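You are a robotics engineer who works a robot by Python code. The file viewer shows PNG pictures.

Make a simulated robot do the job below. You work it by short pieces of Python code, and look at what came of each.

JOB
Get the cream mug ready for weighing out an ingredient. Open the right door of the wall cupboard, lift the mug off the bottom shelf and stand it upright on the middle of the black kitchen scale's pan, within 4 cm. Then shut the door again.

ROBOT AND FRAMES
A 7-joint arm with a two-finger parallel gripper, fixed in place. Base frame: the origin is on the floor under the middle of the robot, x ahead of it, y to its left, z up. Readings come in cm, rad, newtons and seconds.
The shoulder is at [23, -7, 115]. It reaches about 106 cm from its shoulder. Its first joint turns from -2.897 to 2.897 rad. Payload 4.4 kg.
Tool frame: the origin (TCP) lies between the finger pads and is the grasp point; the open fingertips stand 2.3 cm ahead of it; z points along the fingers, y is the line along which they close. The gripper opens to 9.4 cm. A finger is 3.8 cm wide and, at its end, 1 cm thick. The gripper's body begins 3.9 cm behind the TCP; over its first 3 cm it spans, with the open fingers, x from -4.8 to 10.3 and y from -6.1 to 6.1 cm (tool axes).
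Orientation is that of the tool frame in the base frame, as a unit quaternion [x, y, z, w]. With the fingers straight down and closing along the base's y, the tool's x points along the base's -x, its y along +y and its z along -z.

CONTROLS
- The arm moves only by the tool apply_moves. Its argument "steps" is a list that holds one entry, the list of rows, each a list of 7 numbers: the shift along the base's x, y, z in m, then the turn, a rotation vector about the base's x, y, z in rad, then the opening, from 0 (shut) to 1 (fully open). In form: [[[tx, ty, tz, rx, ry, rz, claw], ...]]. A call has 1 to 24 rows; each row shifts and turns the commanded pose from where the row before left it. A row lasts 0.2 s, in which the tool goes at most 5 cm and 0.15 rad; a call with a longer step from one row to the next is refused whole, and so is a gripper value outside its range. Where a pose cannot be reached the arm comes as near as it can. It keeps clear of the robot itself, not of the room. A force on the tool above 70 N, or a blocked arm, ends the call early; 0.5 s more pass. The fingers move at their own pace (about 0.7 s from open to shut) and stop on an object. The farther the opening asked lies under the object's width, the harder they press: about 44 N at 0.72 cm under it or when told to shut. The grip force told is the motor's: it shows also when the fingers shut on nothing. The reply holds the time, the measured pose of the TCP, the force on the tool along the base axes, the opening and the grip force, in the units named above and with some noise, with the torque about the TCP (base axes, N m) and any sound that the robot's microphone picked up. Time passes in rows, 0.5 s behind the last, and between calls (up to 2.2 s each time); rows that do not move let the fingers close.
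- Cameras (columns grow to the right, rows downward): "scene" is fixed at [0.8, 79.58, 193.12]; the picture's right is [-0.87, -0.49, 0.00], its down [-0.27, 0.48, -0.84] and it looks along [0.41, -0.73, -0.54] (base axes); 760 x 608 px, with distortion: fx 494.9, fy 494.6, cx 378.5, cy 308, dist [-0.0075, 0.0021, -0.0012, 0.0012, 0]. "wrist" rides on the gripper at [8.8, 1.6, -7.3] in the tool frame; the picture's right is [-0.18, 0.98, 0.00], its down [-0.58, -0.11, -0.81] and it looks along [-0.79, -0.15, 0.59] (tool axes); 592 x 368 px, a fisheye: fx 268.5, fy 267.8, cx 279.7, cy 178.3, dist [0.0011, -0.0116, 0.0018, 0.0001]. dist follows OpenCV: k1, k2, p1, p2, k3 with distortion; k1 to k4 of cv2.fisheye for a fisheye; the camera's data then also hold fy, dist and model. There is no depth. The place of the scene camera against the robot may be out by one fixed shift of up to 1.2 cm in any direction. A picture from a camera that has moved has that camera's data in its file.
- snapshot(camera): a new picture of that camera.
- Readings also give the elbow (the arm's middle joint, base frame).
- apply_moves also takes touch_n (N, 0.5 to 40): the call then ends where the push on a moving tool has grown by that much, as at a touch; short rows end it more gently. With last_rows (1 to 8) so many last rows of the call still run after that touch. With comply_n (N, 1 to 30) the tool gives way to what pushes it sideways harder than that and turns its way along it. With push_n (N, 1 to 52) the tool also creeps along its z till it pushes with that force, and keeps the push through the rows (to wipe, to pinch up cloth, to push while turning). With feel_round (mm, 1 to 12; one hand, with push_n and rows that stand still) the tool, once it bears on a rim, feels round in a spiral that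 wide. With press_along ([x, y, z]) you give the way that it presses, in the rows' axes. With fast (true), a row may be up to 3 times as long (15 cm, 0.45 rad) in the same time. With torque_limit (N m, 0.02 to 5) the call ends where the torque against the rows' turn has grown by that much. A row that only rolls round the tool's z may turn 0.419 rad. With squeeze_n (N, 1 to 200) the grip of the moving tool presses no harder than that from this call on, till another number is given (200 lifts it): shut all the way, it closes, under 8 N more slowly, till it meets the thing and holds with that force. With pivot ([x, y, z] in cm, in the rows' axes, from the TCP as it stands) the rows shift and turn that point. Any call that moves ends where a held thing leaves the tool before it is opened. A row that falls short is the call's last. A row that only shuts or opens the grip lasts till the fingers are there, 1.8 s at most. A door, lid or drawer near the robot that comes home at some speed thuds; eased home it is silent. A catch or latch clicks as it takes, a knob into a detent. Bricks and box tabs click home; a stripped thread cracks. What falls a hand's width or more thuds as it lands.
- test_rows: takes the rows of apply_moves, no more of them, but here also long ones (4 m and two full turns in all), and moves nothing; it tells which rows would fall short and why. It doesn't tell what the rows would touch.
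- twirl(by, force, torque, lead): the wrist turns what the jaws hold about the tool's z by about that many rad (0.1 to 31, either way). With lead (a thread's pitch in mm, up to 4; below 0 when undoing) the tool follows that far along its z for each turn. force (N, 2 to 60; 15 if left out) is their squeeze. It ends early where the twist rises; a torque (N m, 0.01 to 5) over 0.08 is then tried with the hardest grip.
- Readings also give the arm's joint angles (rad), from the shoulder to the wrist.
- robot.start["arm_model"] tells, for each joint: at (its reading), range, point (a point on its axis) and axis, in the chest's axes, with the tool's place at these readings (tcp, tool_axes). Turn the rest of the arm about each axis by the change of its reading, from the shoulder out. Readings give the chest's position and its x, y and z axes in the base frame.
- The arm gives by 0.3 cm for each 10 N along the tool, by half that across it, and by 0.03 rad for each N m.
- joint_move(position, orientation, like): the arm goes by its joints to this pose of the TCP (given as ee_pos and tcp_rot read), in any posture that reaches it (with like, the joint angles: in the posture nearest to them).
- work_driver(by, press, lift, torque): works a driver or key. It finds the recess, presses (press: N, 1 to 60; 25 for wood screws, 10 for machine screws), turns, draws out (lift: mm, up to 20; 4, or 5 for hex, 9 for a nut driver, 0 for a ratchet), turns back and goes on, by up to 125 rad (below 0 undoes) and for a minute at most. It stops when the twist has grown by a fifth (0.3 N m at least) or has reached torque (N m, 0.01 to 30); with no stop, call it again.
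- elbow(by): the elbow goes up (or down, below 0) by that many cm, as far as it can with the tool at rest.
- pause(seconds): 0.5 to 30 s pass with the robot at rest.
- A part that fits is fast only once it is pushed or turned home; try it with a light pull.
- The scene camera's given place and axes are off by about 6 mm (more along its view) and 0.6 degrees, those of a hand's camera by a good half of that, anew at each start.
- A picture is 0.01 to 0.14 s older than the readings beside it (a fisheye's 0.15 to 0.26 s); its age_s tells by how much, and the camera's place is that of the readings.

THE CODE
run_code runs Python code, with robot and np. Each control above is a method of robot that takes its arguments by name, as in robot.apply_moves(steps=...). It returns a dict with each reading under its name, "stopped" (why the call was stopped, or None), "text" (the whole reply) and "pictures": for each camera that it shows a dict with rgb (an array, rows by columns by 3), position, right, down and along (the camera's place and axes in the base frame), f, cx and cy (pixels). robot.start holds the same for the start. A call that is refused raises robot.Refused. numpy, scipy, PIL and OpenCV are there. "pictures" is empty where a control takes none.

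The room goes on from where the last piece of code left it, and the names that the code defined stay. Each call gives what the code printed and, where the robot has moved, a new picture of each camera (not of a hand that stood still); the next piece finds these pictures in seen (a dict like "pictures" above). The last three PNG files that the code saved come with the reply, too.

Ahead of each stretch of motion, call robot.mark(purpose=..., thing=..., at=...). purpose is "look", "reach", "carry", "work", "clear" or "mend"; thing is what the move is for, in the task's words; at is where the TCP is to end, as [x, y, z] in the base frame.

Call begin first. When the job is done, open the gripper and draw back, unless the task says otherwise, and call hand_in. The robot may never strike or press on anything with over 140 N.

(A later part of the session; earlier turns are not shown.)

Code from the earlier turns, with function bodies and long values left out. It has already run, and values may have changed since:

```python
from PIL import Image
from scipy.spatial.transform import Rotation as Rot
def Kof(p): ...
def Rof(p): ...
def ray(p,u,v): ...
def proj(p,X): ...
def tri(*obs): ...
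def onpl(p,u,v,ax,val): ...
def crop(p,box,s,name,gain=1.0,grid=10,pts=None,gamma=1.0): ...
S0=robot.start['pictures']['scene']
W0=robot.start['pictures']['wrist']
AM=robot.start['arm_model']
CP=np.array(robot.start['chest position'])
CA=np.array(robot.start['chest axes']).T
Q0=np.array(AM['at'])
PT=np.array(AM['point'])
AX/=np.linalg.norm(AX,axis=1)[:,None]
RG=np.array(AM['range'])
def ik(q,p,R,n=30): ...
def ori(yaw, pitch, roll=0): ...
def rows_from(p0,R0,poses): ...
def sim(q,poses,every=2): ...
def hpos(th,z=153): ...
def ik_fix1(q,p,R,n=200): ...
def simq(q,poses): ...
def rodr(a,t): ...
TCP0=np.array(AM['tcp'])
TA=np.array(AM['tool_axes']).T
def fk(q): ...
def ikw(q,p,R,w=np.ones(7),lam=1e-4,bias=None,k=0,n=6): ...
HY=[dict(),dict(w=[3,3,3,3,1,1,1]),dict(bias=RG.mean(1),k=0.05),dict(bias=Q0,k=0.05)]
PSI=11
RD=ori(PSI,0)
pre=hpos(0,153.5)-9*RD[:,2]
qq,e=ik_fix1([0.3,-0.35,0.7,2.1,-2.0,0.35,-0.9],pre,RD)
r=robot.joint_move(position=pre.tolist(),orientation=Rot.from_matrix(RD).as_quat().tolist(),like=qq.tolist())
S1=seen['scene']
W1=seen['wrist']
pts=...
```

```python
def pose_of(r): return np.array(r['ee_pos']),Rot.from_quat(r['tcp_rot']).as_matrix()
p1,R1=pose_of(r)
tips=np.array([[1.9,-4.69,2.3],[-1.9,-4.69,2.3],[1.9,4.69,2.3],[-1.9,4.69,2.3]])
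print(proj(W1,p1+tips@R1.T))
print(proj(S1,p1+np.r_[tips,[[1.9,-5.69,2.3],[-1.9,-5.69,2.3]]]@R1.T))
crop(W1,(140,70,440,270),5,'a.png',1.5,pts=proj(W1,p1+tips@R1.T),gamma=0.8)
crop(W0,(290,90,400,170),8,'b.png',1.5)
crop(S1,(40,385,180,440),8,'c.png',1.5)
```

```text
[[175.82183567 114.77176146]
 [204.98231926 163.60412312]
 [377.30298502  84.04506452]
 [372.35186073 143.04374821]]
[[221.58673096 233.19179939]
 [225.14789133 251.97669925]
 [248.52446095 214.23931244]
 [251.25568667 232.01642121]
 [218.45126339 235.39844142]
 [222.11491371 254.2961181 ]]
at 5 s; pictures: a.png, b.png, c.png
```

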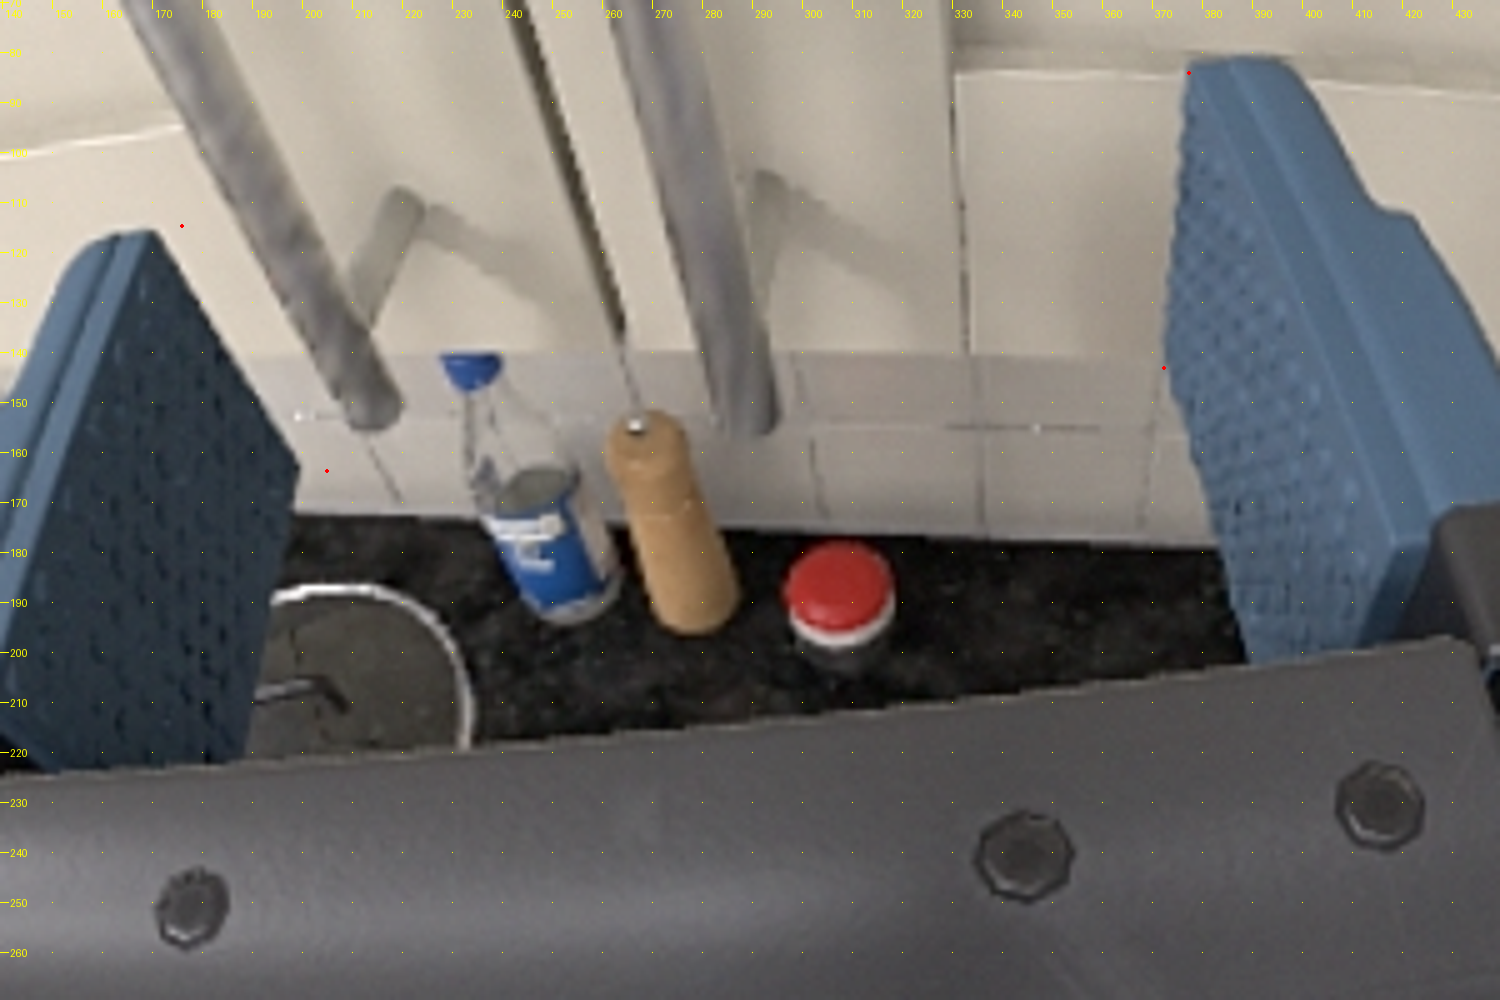

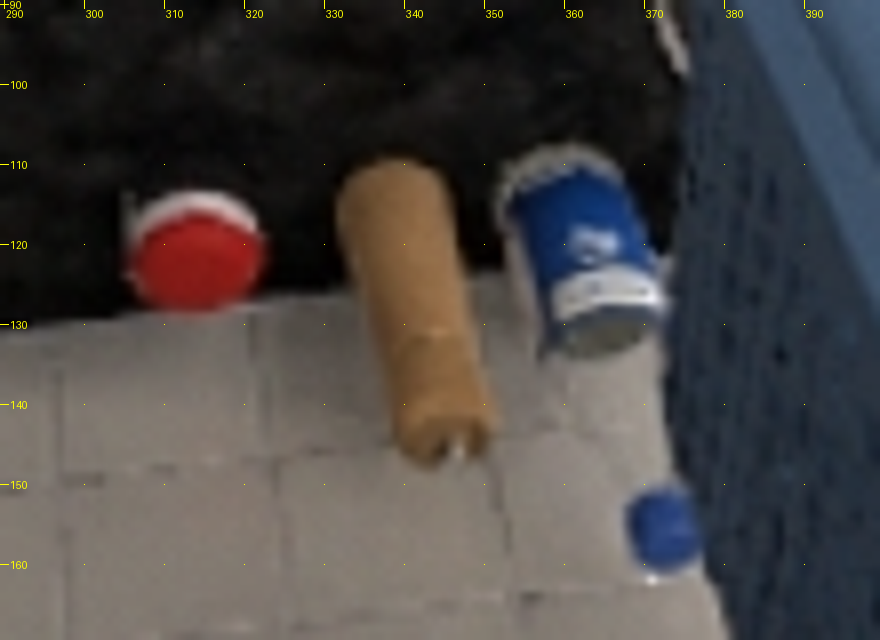

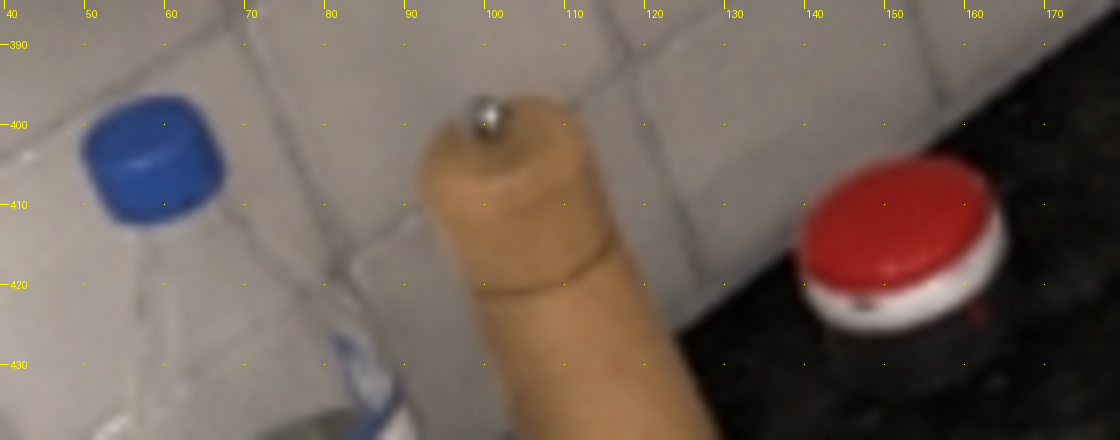

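```python
from scipy.optimize import least_squares
def adj(p,d):
    R=Rof(p);q=dict(p);q['position']=np.array(p['position'])+R.T@d[:3]
    R2=Rot.from_rotvec(d[3:]).as_matrix()@R;q['right'],q['down'],q['along']=R2;return q
FE={
 'Rh':[(S0,215.5,270),(W0,288.8,193),(W1,288.3,151.5)],
 'Lh':[(S0,187.7,284),(W0,329.2,189),(W1,213.3,151)],
 'gap':[(S0,189,283.5),(W0,309.7,190.5),(W1,264.2,139.7)],
 'Rpost':[(S0,200,256),(W1,292.8,107)],
 'Lpost':[(S0,171.8,271),(W1,220.3,110)],
 'stileR':[(W0,273.5,194.3),(W1,333,140.5)],
 'pan1':[(S0,212.5,236.5),(W1,330,84)],
 'pan2':[(S0,281,203),(W1,557,108)],
 'corner':[(S0,301.7,220.3),(W1,565.7,157.5)],
 'logo':[(S0,195,493),(W0,338.5,51.1)],
 'T':[(S0,268.3,505.8),(W0,315.4,3.2)],
 'd1':[(S0,257.5,512.5),(W0,323.8,5.6)],
 'd2':[(S0,239.3,534.3),(W0,345.2,3.4)],
 'plug':[(S0,215,304),(W0,229,173)],
 'lid':[(S0,151.5,412.3),(W0,314.2,122),(W1,307.3,187)],
 'mill':[(S0,100.5,399.5),(W0,346,145.5),(W1,266.7,155)],
 'cap':[(S0,58.5,404.5),(W0,372.3,155.7)],
 'cc':[(S0,431,372),(W0,110.5,24)],
}
KN=[(W1,p1+R1@tips[0],170,115,3),(W1,p1+R1@tips[1],199.7,163,3),(W1,p1+R1@tips[2],377.5,82,3),(W1,p1+R1@tips[3],372.5,142,3),
    (S0,np.array((42.9,27.99,161.62)),299.8,242,1),(S0,np.array((39.1,27.99,161.62)),321,247.3,1),(S0,np.array((42.9,17.59,161.62)),338.7,218,1),(S0,np.array((39.1,17.59,161.62)),359,222.3,1),
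    (S1,p1+R1@[1.9,-5.69,2.3],218,234.3,1),(S1,p1+R1@[-1.9,-5.69,2.3],221.3,253,1),(S1,p1+R1@tips[2],247.7,213.5,1),(S1,p1+R1@tips[3],250.5,231,1)]
def BA():
    names=list(FE);X0=np.array([tri(*FE[n])[0] for n in names])
    def cam(p,x): return adj(p,x[6:12] if p['model']=='fisheye' else x[:6])
    def res(x):
        o=[x[:3]/0.7,x[3:6]/0.008,x[6:9]/0.25,x[9:12]/0.005]
        for i,n in enumerate(names):
            for p,u,v in FE[n]: o.append((proj(cam(p,x),x[12+3*i:15+3*i])[0]-[u,v])/0.7)
        for p,X,u,v,s in KN:o.append((proj(cam(p,x),X)[0]-[u,v])/s)
        return np.concatenate(o)
    s=least_squares(res,np.r_[np.zeros(12),X0.ravel()],loss='soft_l1')
    print(s.x[:12].round(4),'cost',s.cost,'max',np.abs(s.fun).max())
    P={n:s.x[12+3*i:15+3*i] for i,n in enumerate(names)}
    for n in P:print(n,P[n].round(2))
    return s.x[:6],s.x[6:12],P
DS,DW,P=BA()
def C(p): return adj(p,DW if p['model']=='fisheye' else DS)
```

```text
[-0.4889  0.6508 -0.217  -0.0055 -0.008   0.0046  0.1084 -0.0502  0.2969  0.007  -0.0071  0.0003] cost 8.078157624364067 max 1.4493541240899586
Rh [ 73.16  18.46 144.61]
Lh [ 72.98  25.74 144.78]
gap [ 77.09  22.18 141.96]
Rpost [ 76.86  18.34 146.64]
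Lpost [ 76.84  25.68 146.59]
stileR [ 77.    14.84 142.1 ]
pan1 [ 76.15  14.77 149.67]
pan2 [ 79.29 -11.46 147.78]
corner [ 78.21 -17.65 141.17]
logo [74.39 35.88 92.4 ]
T [56.89 30.23 92.8 ]
d1 [58.1  32.61 92.4 ]
d2 [57.81 38.89 92.73]
plug [108.07  -9.02 110.22]
lid [101.02  24.96  96.28]
mill [102.79  35.09 108.36]
cap [103.7   43.5  113.32]
cc [ 45.47 -36.47  88.74]
at 5 s; pictures: none, as the robot has not moved
```

```python
for uv in [(565.7,157.5),(557,108),(531,153),(330,84),(333,140.5),(264.2,139.7),(70,146)]: print(uv,onpl(C(W1),*uv,0,77),onpl(C(W1),*uv,2,142))
for uv in [(284,2),(288,60),(296.5,160),(281,203),(0,390)]: print(uv,onpl(C(S1),*uv,0,77))
for uv in [(252.5,2),(266,60),(275,95),(288.3,151.5)]: print(uv,onpl(C(W1),*uv,0,73.1))
for uv in [(200,190.5),(208,231),(215.5,270)]: print(uv,onpl(C(S1),*uv,1,18.45))
for uv in [(431,372),(305,328)]: print('wall edge',onpl(C(S0),*uv,2,90.5))
for uv in [(111,24),(162,116)]: print('wall edge W',onpl(C(W0),*uv,2,90.5))
```

```text
(565.7, 157.5) [ 77.   -15.8  142.44] [ 77.42 -16.45 142.  ]
(557, 108) [ 77.    -8.8  149.34] [ 87.76 -21.49 142.  ]
(531, 153) [ 77.    -8.91 142.4 ] [ 77.38  -9.36 142.  ]
(330, 84) [ 77.    14.84 149.07] [ 87.16  15.71 142.  ]
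(333, 140.5) [ 77.    14.85 142.12] [ 77.11  14.86 142.  ]
(264.2, 139.7) [ 77.    22.15 142.04] [ 77.04  22.17 142.  ]
(70, 146) [ 77.    59.85 141.94] [ 76.94  59.7  142.  ]
(284, 2) [ 77.   -15.94 190.55]
(288, 60) [ 77.   -15.74 179.69]
(296.5, 160) [ 77.   -15.93 157.72]
(281, 203) [ 77.    -8.6  149.14]
(0, 390) [ 77.    59.31 142.09]
(252.5, 2) [ 73.1   18.38 157.92]
(266, 60) [ 73.1   18.45 153.85]
(275, 95) [ 73.1   18.43 150.93]
(288.3, 151.5) [ 73.1   18.44 144.75]
(200, 190.5) [ 73.    18.45 161.18]
(208, 231) [ 72.93  18.45 153.07]
(215.5, 270) [ 72.93  18.45 144.47]
wall edge [ 44.68 -34.54  90.5 ]
wall edge [ 93.98 -34.5   90.5 ]
wall edge W [ 45.33 -34.94  90.5 ]
wall edge W [ 89.74 -35.35  90.5 ]
at 5 s; pictures: none, as the robot has not moved
```

```python
HB=np.array([73.05,18.45]);H=np.array([77.9,-15.6]);ZH=153.5
def ease(n): 
    s=np.linspace(0,1,n+1)[1:];return s*s*(3-2*s)
CMD=[pre.copy(),RD.copy()]
def go(poses,frm=None,**kw):
    global r
    a,b=frm if frm is not None else CMD
    rows=rows_from(a,b,poses)
    r=robot.apply_moves(steps=[rows],**kw);print(r['text'])
    if r['stopped'] or 'comply_n' in kw: CMD[:]=pose_of(r)
    else: CMD[:]=[np.array(poses[-1][0],float),poses[-1][1]]
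    return r
g=hpos(0,ZH)-0.1*RD[:,2]
poses=[(pre+(g-pre)*s,RD,c) for s,c in zip(ease(7),[.8,.6,.45,.42,.42,.42,.42])]+[(g,RD,0)]
print(robot.test_rows(steps=[rows_from(*CMD,poses)])['text'])
go(poses,squeeze_n=18)
```

```text
every row is in reach
t: 9.6
ee_pos: [73.05, 18.32, 153.51]
tcp_rot: [0.704, 0.068, 0.704, -0.068]
wrist_force: [0.2, -0.3, 1.3]
wrist_torque: [-0.07, -0.14, -0.03]
finger_gap: 1.18
finger_force: 19.9
joint angles: [0.452, -0.215, 0.892, 1.991, -2.365, 0.335, -0.578]
elbow: [17.92, -0.94, 161.33]
joints allow a turn about the tool's z of: [3.84, -2.967]
chest position: [23.16, -0.06, 114.88]
chest axes: [[1.0, 0.0, -0.001], [0.0, 1.0, 0.0], [0.001, 0.0, 1.0]]
at 10 s; pictures: scene, wrist
```

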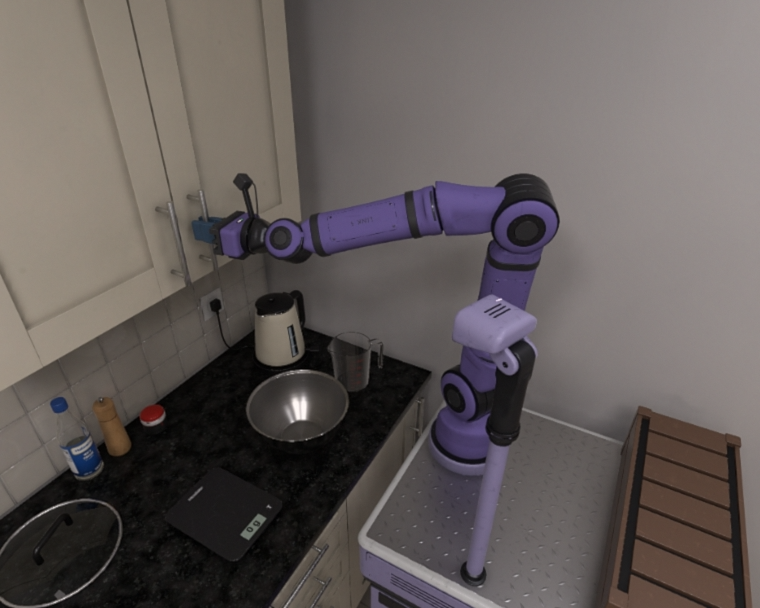

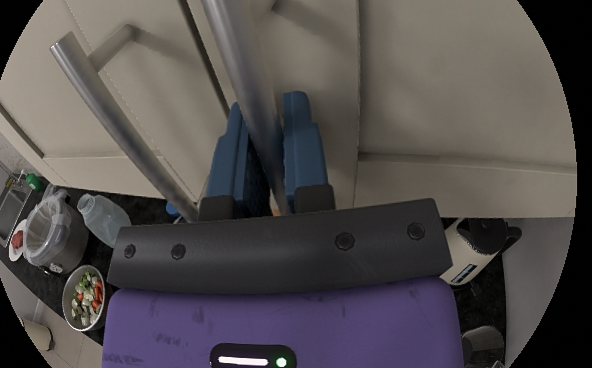

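```python
S2=seen['scene'];W2=seen['wrist']
qa=np.array([0.288, -0.424, 0.682, 2.138, -2.445, 0.243, -0.417])
print('min-norm guess',simq(qa,poses)[-1][0].round(3))
ths=[1,3,6,9.5,13,16.5,20,23.5,26.3,28]
poses=[(hpos(t,ZH)-0.1*RD[:,2],RD,0) for t in ths]
sim(np.array(r['joint angles']),poses,3)
print(robot.test_rows(steps=[rows_from(*CMD,[(hpos(t,ZH),RD,0) for t in np.linspace(4,90,22)])])['text'])
robot.mark(purpose='work',thing='right door of the wall cupboard',at=[float(x) for x in hpos(86,ZH)])
go(poses)
```

```text
min-norm guess [ 0.481 -0.219  0.916  1.991 -2.376  0.333 -0.559]
0 tcp [ 72.4  18.3 153.5] q [ 0.44 -0.23  0.88  2.   -2.37  0.33 -0.56] el [ 17.  -1. 161.] wr [ 55.  15. 154.] e 0.0
3 tcp [ 67.4  17.2 153.5] q [ 0.33 -0.36  0.74  2.09 -2.42  0.28 -0.46] el [ 11.  -0. 160.] wr [ 50.  14. 154.] e 0.0
6 tcp [ 61.6  14.7 153.5] q [ 0.2  -0.5   0.59  2.2  -2.46  0.21 -0.4 ] el [  5.  -1. 158.] wr [ 44.  11. 154.] e 0.0
9 tcp [ 57.5  12.2 153.5] q [ 0.11 -0.6   0.47  2.27 -2.49  0.16 -0.38] el [  0.  -3. 156.] wr [ 40.   9. 154.] e 0.0
every row is in reach
t: 12.0
ee_pos: [57.14, 12.58, 153.67]
tcp_rot: [0.705, 0.071, 0.702, -0.071]
wrist_force: [-4.4, 7.6, 0.1]
wrist_torque: [-0.24, -0.22, 0.14]
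finger_gap: 1.17
finger_force: 19.6
joint angles: [0.094, -0.602, 0.469, 2.269, -2.461, 0.155, -0.414]
elbow: [-0.24, -3.05, 155.76]
joints allow a turn about the tool's z of: [4.189, -2.967]
chest position: [23.1, -0.01, 114.89]
chest axes: [[1.0, 0.0001, -0.0004], [-0.0001, 1.0, -0.0004], [0.0004, 0.0004, 1.0]]
at 12 s; pictures: scene, wrist
```

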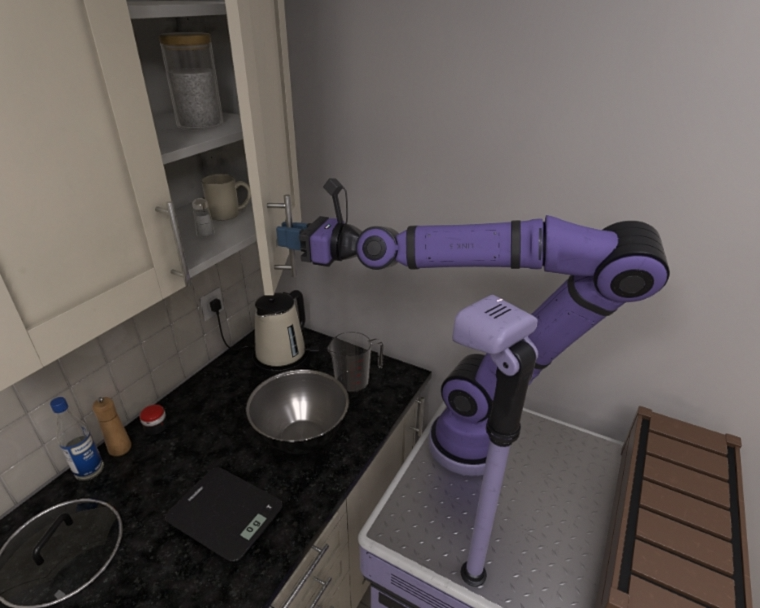

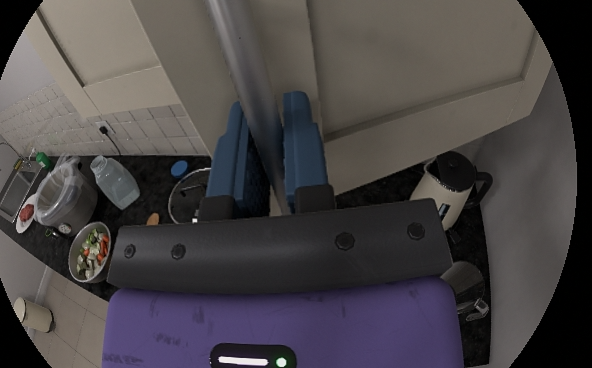

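```python
S3=seen['scene'];W3=seen['wrist'];r3=r
print(CMD[0])
crop(S3,(160,130,310,305),7,'a.png',1.7)
crop(W3,(300,0,580,220),4,'b.png',1.5)
a=np.hstack([W2['rgb'][0:230,170:350],W3['rgb'][0:230,170:350]]);Image.fromarray(a).resize((1440,920),Image.BICUBIC).save('c.png')
```

```text
[ 57.53403474  12.16834756 153.5       ]
at 12 s; pictures: a.png, b.png, c.png
```

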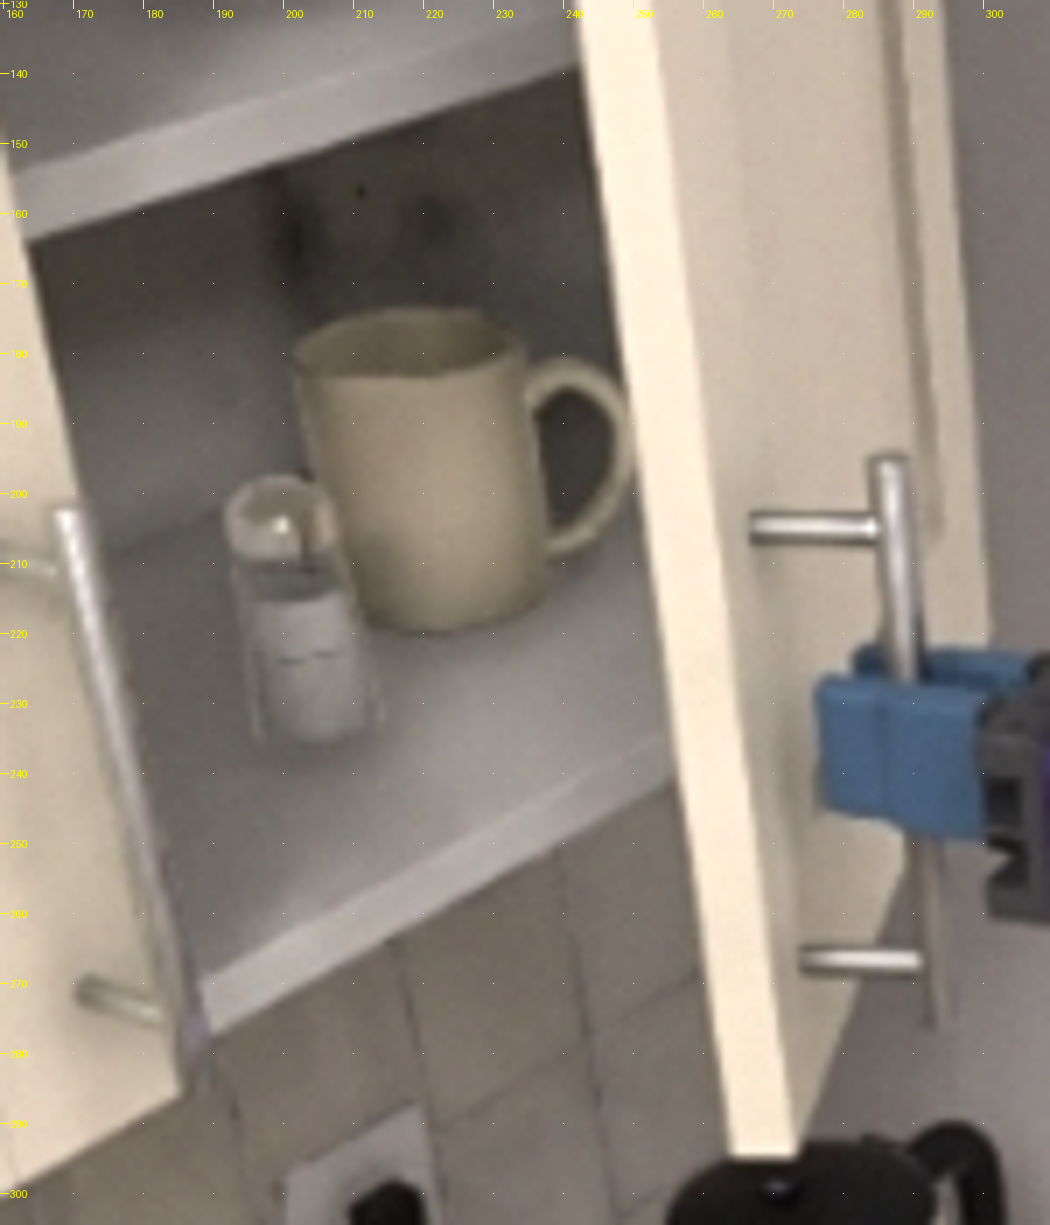

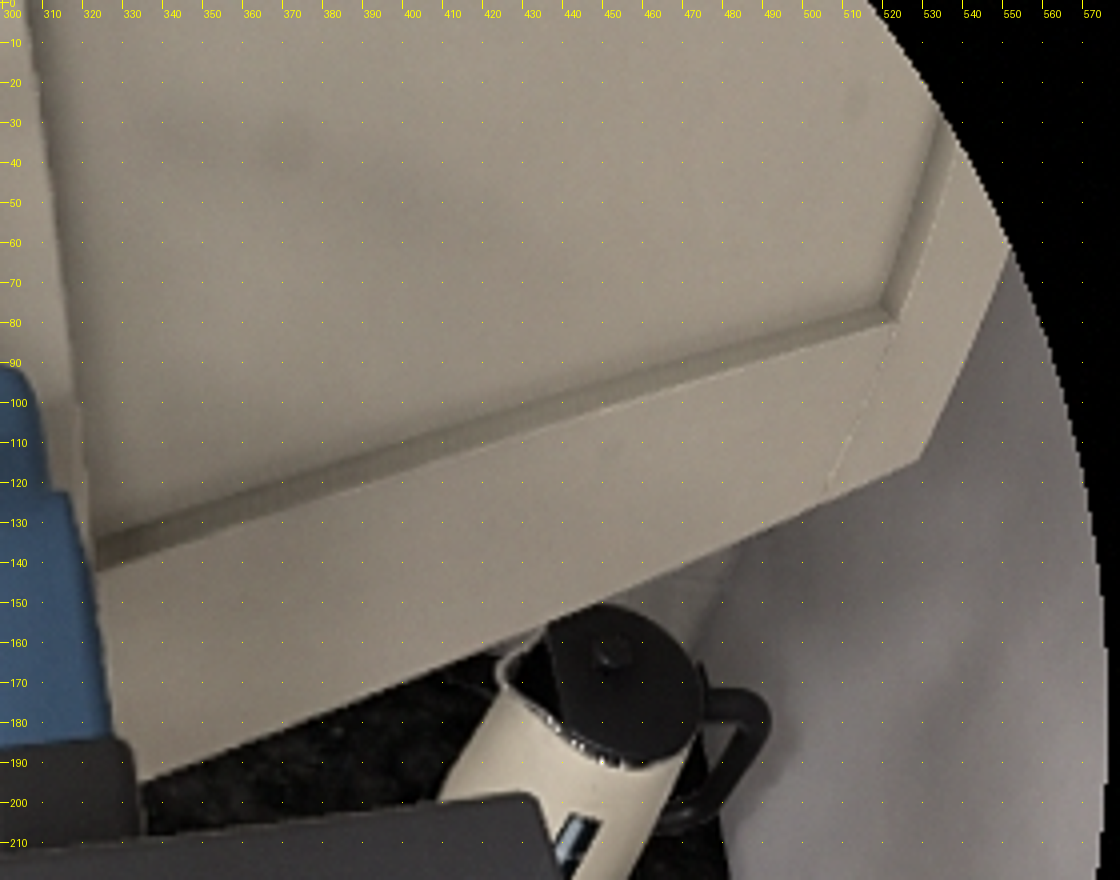

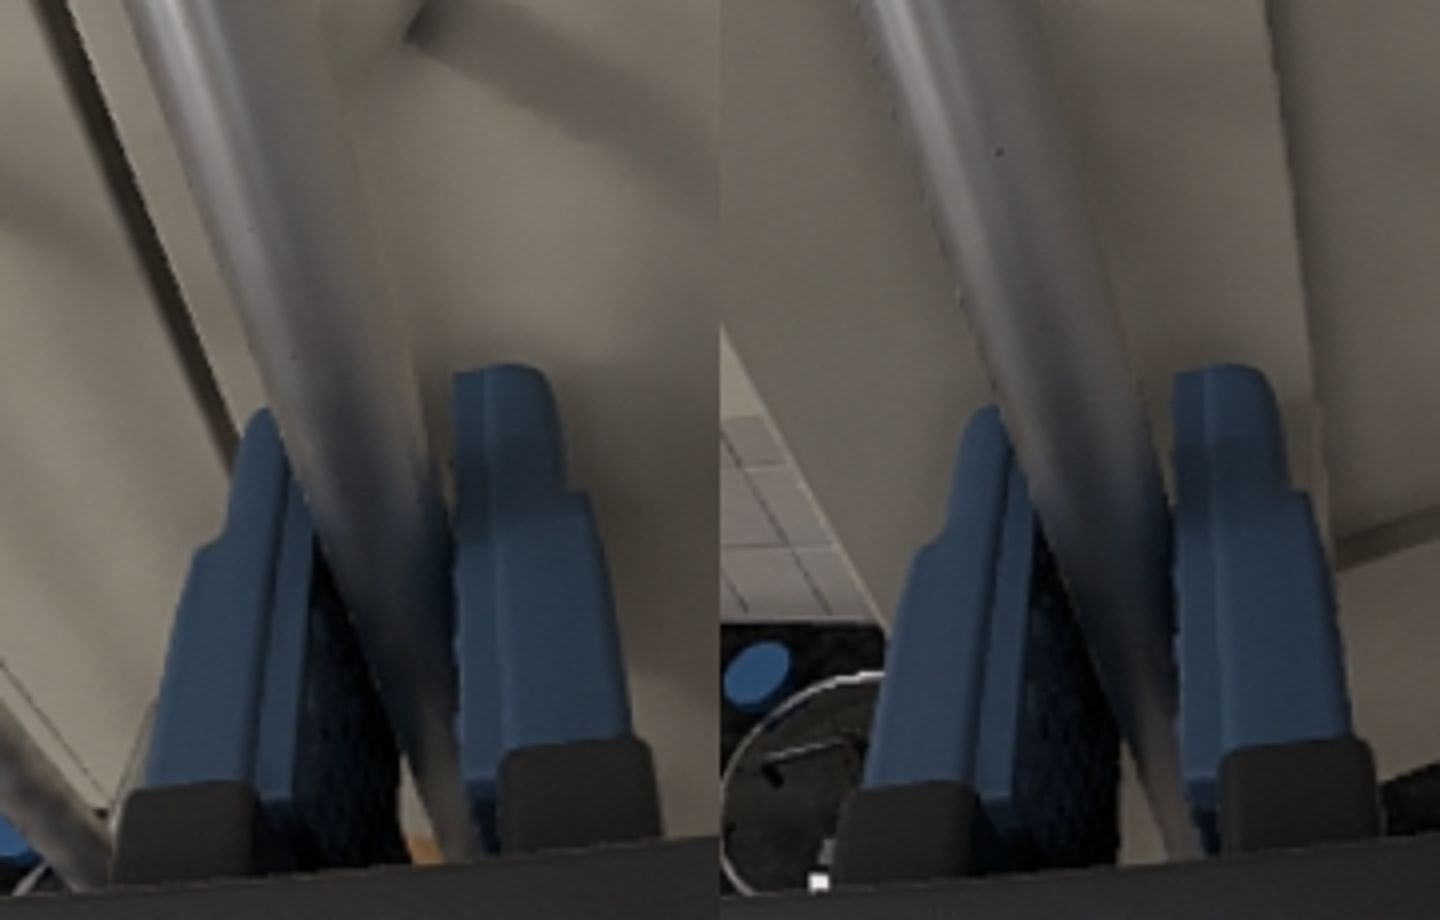

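```python
s=C(S3);w=C(W3)
print('door free corner outer/inner',onpl(s,273,294.7,2,142.05),onpl(s,264,294.7,2,142.05))
print('hinge corner',onpl(w,529,114,2,142.05),onpl(w,529,114,2,142.4),onpl(s,301.3,220.3,2,142.05),onpl(C(S2),301,220.5,2,142.05))
print('edge pts',onpl(w,336,194.5,2,142.05),onpl(w,420,160.5,2,142.05),onpl(w,324,142,2,149.1),onpl(w,523,79.5,2,149.1))
print('bar top',onpl(s,286.3,195.5,2,161.2),'bar bottom',onpl(s,293.3,275.5,2,144.5),'post',onpl(s,274.5,266.3,2,146.6))
print('bottom board',onpl(s,190,277.5,0,79),onpl(s,189,270.5,0,79),onpl(s,254,235,0,79),onpl(s,255,241.5,0,79))
for x in (79,80,81):print('shelf',onpl(s,164,163.5,0,x),onpl(s,162,154.5,0,x),onpl(s,242,139,0,x))
ZS=143.85
print('mug base front',onpl(s,222,219.7,2,ZS),'shaker base',onpl(s,205,234,2,ZS),onpl(s,205,238,2,ZS))
def circ(c,rad,z,n=40): t=np.linspace(0,2*np.pi,n,endpoint=False);return np.c_[c[0]+rad*np.cos(t),c[1]+rad*np.sin(t),np.full(n,z)]
rim=[(201.5,180),(205,176.3),(212,174),(221,173.3),(229,174.3),(234,177.5),(230,181),(222,183),(214,183.5),(206,182.7)]
base=[(212,218),(216,219.3),(222,219.7),(228,218.8),(233,217),(236.5,214)]
def res(x):
    a=proj(s,circ(x[:2],x[2],ZS+x[3],400));b=proj(s,circ(x[:2],x[4],ZS,400))
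    return [np.linalg.norm(a-p,axis=1).min() for p in rim]+[np.linalg.norm(b-p,axis=1).min() for p in base]+[(x[2]-x[4]-0.4)*3]
f=least_squares(res,[88,-3,4,9.5,3.6],diff_step=1e-3);print(f.x,f.cost)
M=f.x
crop(S3,(185,160,260,245),12,'a.png',2,pts=np.r_[proj(s,circ(M[:2],M[2],ZS+M[3])),proj(s,circ(M[:2],M[4],ZS))])
print('handle ext',onpl(s,250.5,193,2,ZS+5),onpl(s,250.5,193,2,ZS+5.5))
```

```text
door free corner outer/inner [ 59.32  17.25 142.05] [ 60.86  18.13 142.05]
hinge corner [ 77.21 -16.32 142.05] [ 76.75 -15.87 142.4 ] [ 76.97 -15.87 142.05] [ 76.96 -15.72 142.05]
edge pts [ 63.02  10.54 142.05] [ 67.41   2.51 142.05] [ 62.69  11.24 149.1 ] [ 73.84  -9.8  149.1 ]
bar top [ 57.49  12.54 161.2 ] bar bottom [ 57.74  12.44 144.5 ] post [ 60.78  14.24 146.6 ]
bottom board [ 79.    20.23 141.89] [ 79.    20.09 143.48] [ 79.    -0.09 143.6 ] [ 79.    -0.12 141.9 ]
shelf [ 79.    20.3  165.78] [ 79.    20.29 167.41] [ 79.    -0.45 165.75]
shelf [ 80.    19.53 165.44] [ 80.    19.53 167.09] [ 80.    -1.48 165.4 ]
shelf [ 81.    18.76 165.09] [ 81.    18.76 166.77] [ 81.    -2.52 165.06]
mug base front [ 91.74  -2.76 143.85] shaker base [ 89.01   5.69 143.85] [ 87.34   7.32 143.85]
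[86.31583928  1.25627947  8.49908504 10.04611475  8.07454662] 78.56732207929171
handle ext [ 88.69 -10.88 148.85] [ 87.69  -9.84 149.35]
at 12 s; pictures: a.png
```

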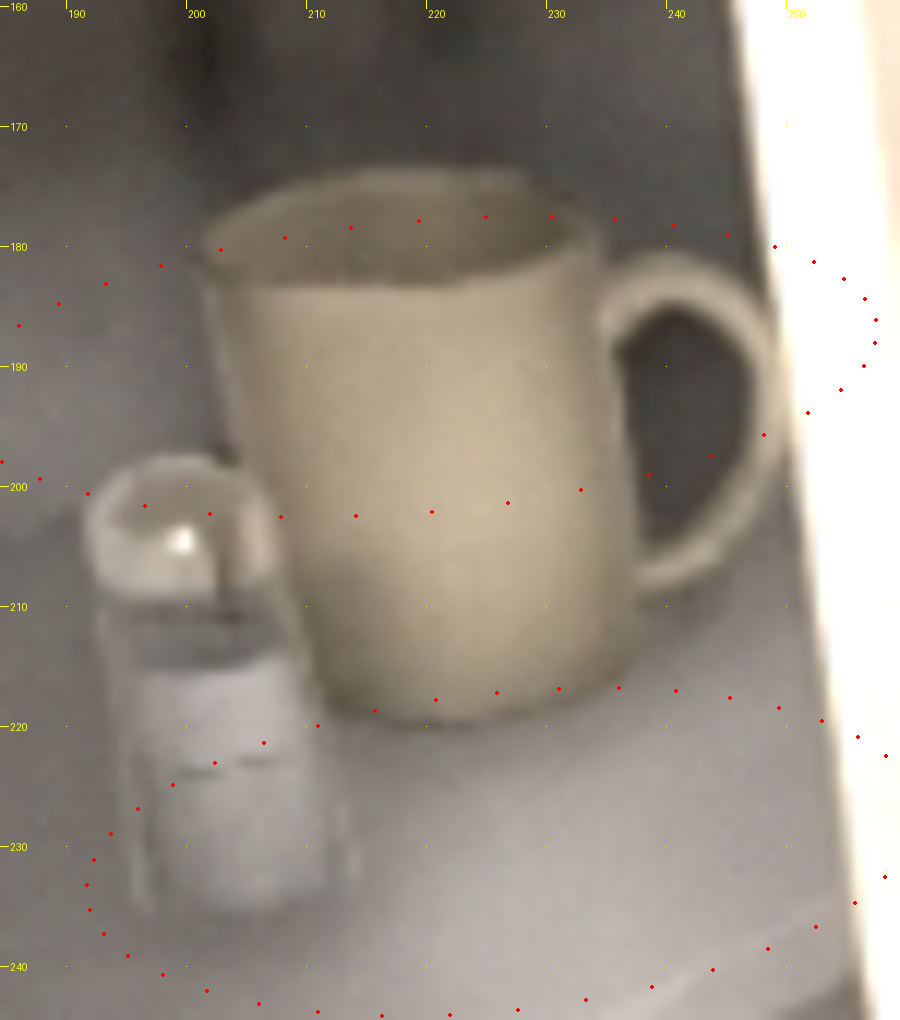

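```python
ZS=143.7
f=least_squares(res,[94.5,-5.3,4,10.5,3.6],diff_step=1e-3);print(f.x,f.cost)
M=f.x
crop(S3,(185,160,260,245),12,'a.png',2,pts=np.r_[proj(s,circ(M[:2],M[2],ZS+M[3])),proj(s,circ(M[:2],M[4],ZS))])
for Hh in [(77,-15.8),(76.8,-15.8),(76.6,-15.8)]:
    print(Hh,np.linalg.norm(np.array([73.05,18.32])-Hh),np.linalg.norm(np.array([57.14,12.58])-Hh))
```

```text
[94.01614615 -5.73713521  3.8787333   9.52366545  3.29562784] 0.4586014423322139
(77, -15.8) 34.347880575080616 34.6387644121438
(76.8, -15.8) 34.325455568717516 34.52448406565984
(76.6, -15.8) 34.304181960804726 34.41098661764873
at 12 s; pictures: a.png
```

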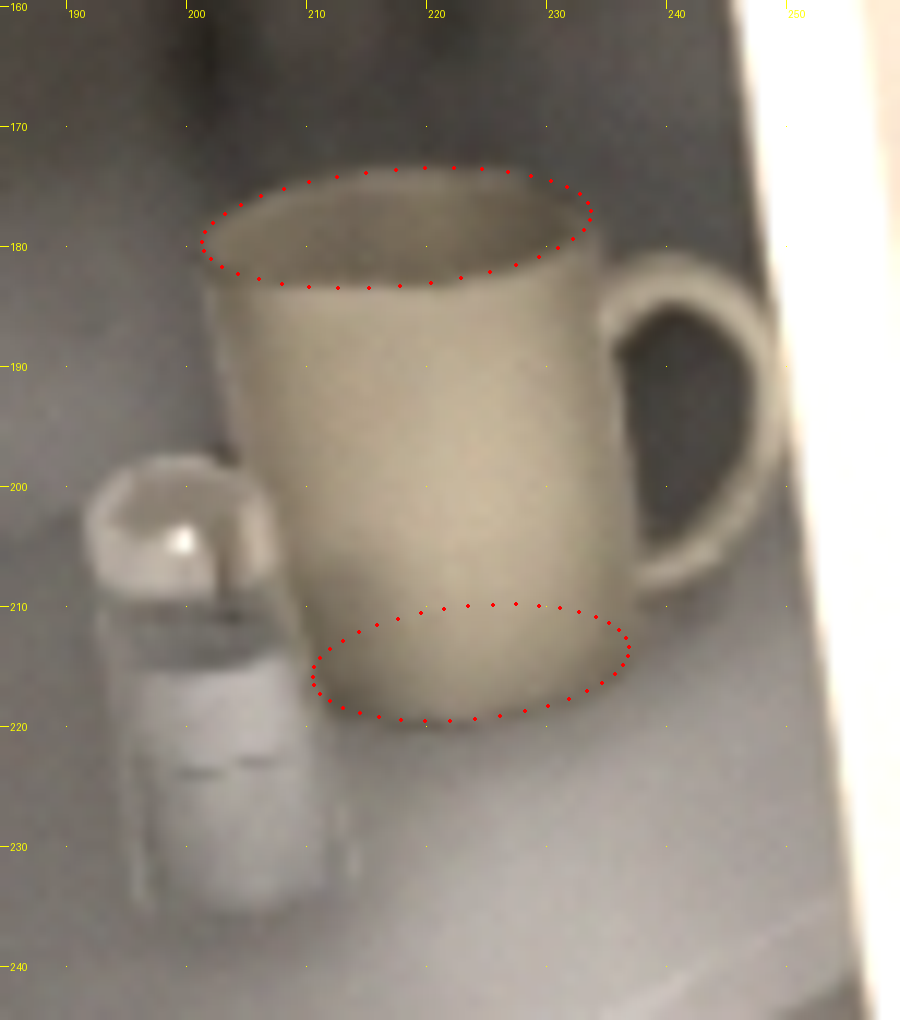

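```python
H=np.array([76.85,-15.8])
ths=28+61*np.r_[0.012,np.linspace(0.05,0.95,17),0.988,1]
poses=[(hpos(t,ZH)-0.2*RD[:,2],RD,0) for t in ths]
qe=sim(np.array(r['joint angles']),poses,2)
print(robot.test_rows(steps=[rows_from(*CMD,poses)])['text'])
print(np.round(rows_from(*CMD,poses),4)[:3])
```

```text
0 tcp [ 56.9  12.4 153.5] q [ 0.11 -0.61  0.48  2.27 -2.45  0.15 -0.41] el [ -0.  -2. 155.] wr [ 39.   9. 154.] e 0.0
2 tcp [ 54.1  10.2 153.5] q [ 0.06 -0.69  0.4   2.32 -2.47  0.11 -0.42] el [ -3.  -4. 153.] wr [ 37.   7. 154.] e 0.0
4 tcp [ 51.2   7.4 153.5] q [ 0.01 -0.77  0.31  2.36 -2.49  0.05 -0.43] el [ -7.  -6. 151.] wr [ 34.   4. 154.] e 0.0
6 tcp [ 48.6   4.2 153.5] q [-0.04 -0.85  0.21  2.4  -2.52 -0.01 -0.46] el [ -9.  -8. 149.] wr [ 31.   1. 154.] e 0.0
8 tcp [ 46.4   0.7 153.5] q [-0.08 -0.92  0.11  2.42 -2.56 -0.08 -0.5 ] el [-11.  -9. 147.] wr [ 29.  -3. 154.] e 0.0
10 tcp [ 44.6  -3.1 153.5] q [-0.12 -0.98  0.    2.43 -2.59 -0.14 -0.54] el [-13. -11. 144.] wr [ 27.  -6. 154.] e 0.0
12 tcp [ 43.3  -7.  153.5] q [-0.16 -1.02 -0.11  2.43 -2.64 -0.19 -0.59] el [-14. -13. 143.] wr [ 26. -10. 154.] e 0.0
14 tcp [ 42.5 -11.  153.5] q [-0.19 -1.06 -0.22  2.42 -2.68 -0.24 -0.64] el [-15. -15. 141.] wr [ 25. -14. 154.] e 0.0
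16 tcp [ 42.2 -15.1 153.5] q [-0.24 -1.07 -0.33  2.39 -2.73 -0.29 -0.69] el [-15. -18. 141.] wr [ 25. -19. 153.] e 0.0
18 tcp [ 42.3 -18.6 153.5] q [-0.28 -1.08 -0.42  2.36 -2.76 -0.32 -0.74] el [-14. -19. 140.] wr [ 25. -22. 153.] e 0.0
19 tcp [ 42.3 -19.  153.5] q [-0.28 -1.08 -0.43  2.36 -2.76 -0.32 -0.74] el [-14. -20. 140.] wr [ 25. -22. 153.] e 0.0
every row is in reach
[[-0.0068  0.002   0.      0.      0.      0.      0.    ]
 [-0.0112 -0.0082  0.      0.      0.      0.      0.    ]
 [-0.016  -0.013   0.      0.      0.      0.      0.    ]]
at 12 s; pictures: scene, wrist
```

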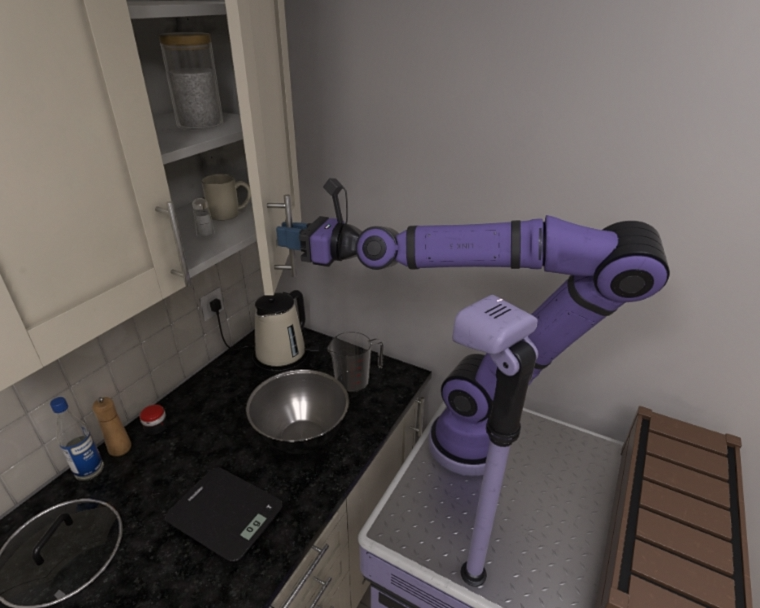

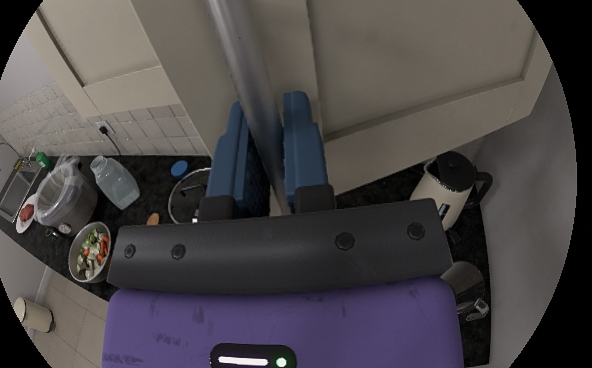

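```python
ths=28+42*np.r_[0.02,np.linspace(0.08,0.92,11),0.98,1]
poses=[(hpos(t,ZH)-0.2*RD[:,2],RD,0) for t in ths]
go(poses);print(CMD[0])
```

```text
t: 15.0
ee_pos: [43.08, -7.69, 153.58]
tcp_rot: [0.705, 0.07, 0.703, -0.07]
wrist_force: [-2.1, 1.3, 0.6]
wrist_torque: [0.01, -0.13, 0.17]
finger_gap: 1.15
finger_force: 19.9
joint angles: [-0.12, -1.026, -0.127, 2.428, -2.473, -0.23, -0.766]
elbow: [-14.51, -12.32, 142.93]
joints allow a turn about the tool's z of: [4.363, -2.618]
chest position: [23.1, -0.1, 114.89]
chest axes: [[1.0, 0.0, -0.0004], [0.0, 1.0, 0.0003], [0.0004, -0.0003, 1.0]]
[ 43.16952576  -7.69480385 153.5       ]
at 15 s; pictures: scene, wrist
```

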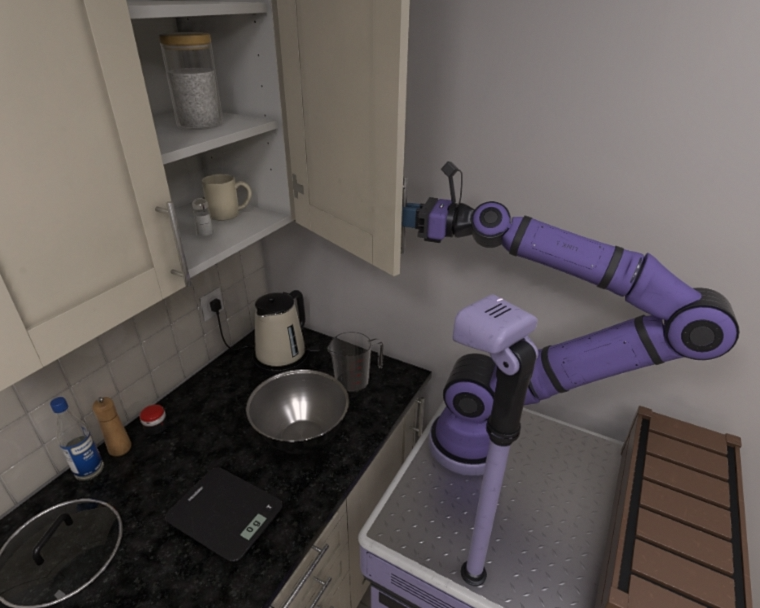

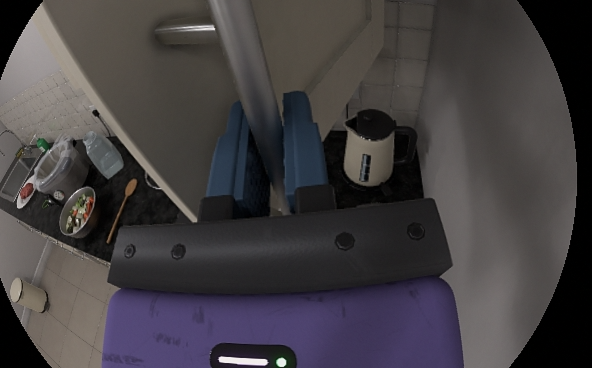

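```python
S4=seen['scene'];W4=seen['wrist']
ths=[71,73.5,76.7,80,83,85.7,87.7,89,89.5]
poses=[(hpos(t,ZH)-0.25*RD[:,2],RD,0) for t in ths]
go(poses);print(CMD[0])
```

```text
t: 17.8
ee_pos: [42.29, -19.28, 153.5]
tcp_rot: [0.705, 0.067, 0.703, -0.067]
wrist_force: [-2.8, -1.5, -0.1]
wrist_torque: [0.03, 0.21, 0.05]
finger_gap: 1.15
finger_force: 19.4
joint angles: [-0.157, -1.033, -0.445, 2.358, -2.433, -0.393, -1.063]
elbow: [-14.33, -14.74, 142.17]
joints allow a turn about the tool's z of: [4.538, -2.269]
chest position: [22.93, -0.05, 114.96]
chest axes: [[1.0, 0.0, -0.0004], [0.0, 1.0, 0.0005], [0.0004, -0.0005, 1.0]]
[ 42.3227365  -19.34867372 153.5       ]
at 18 s; pictures: scene, wrist
```

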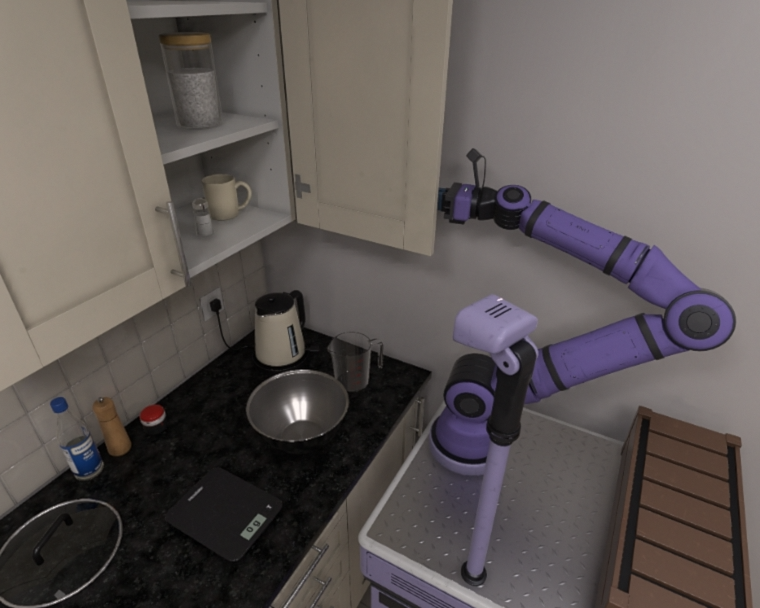

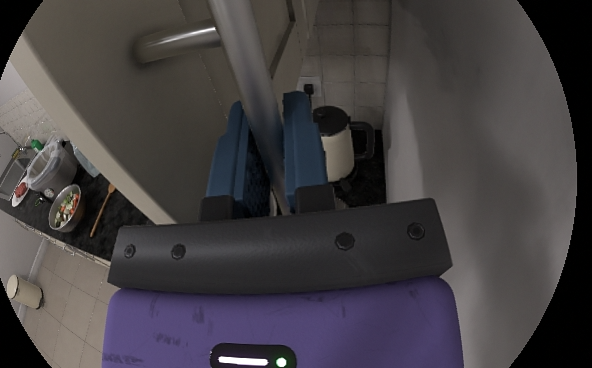

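```python
r5=r
def avg(cam,n=6):
    ps=[robot.snapshot(camera=cam)['pictures'][cam] for _ in range(n)]
    p=dict(ps[-1]);p['rgb']=np.mean([q['rgb'].astype(float) for q in ps],0);return p
S5=avg('scene');W5=seen['wrist'];s=C(S5)
crop(S5,(180,100,320,250),8,'a.png',1.6)
crop(S5,(190,165,265,240),14,'b.png',1.7)
crop(S5,(400,140,540,265),8,'c.png',1.4)
```

```text
at 18 s; pictures: a.png, b.png, c.png
```

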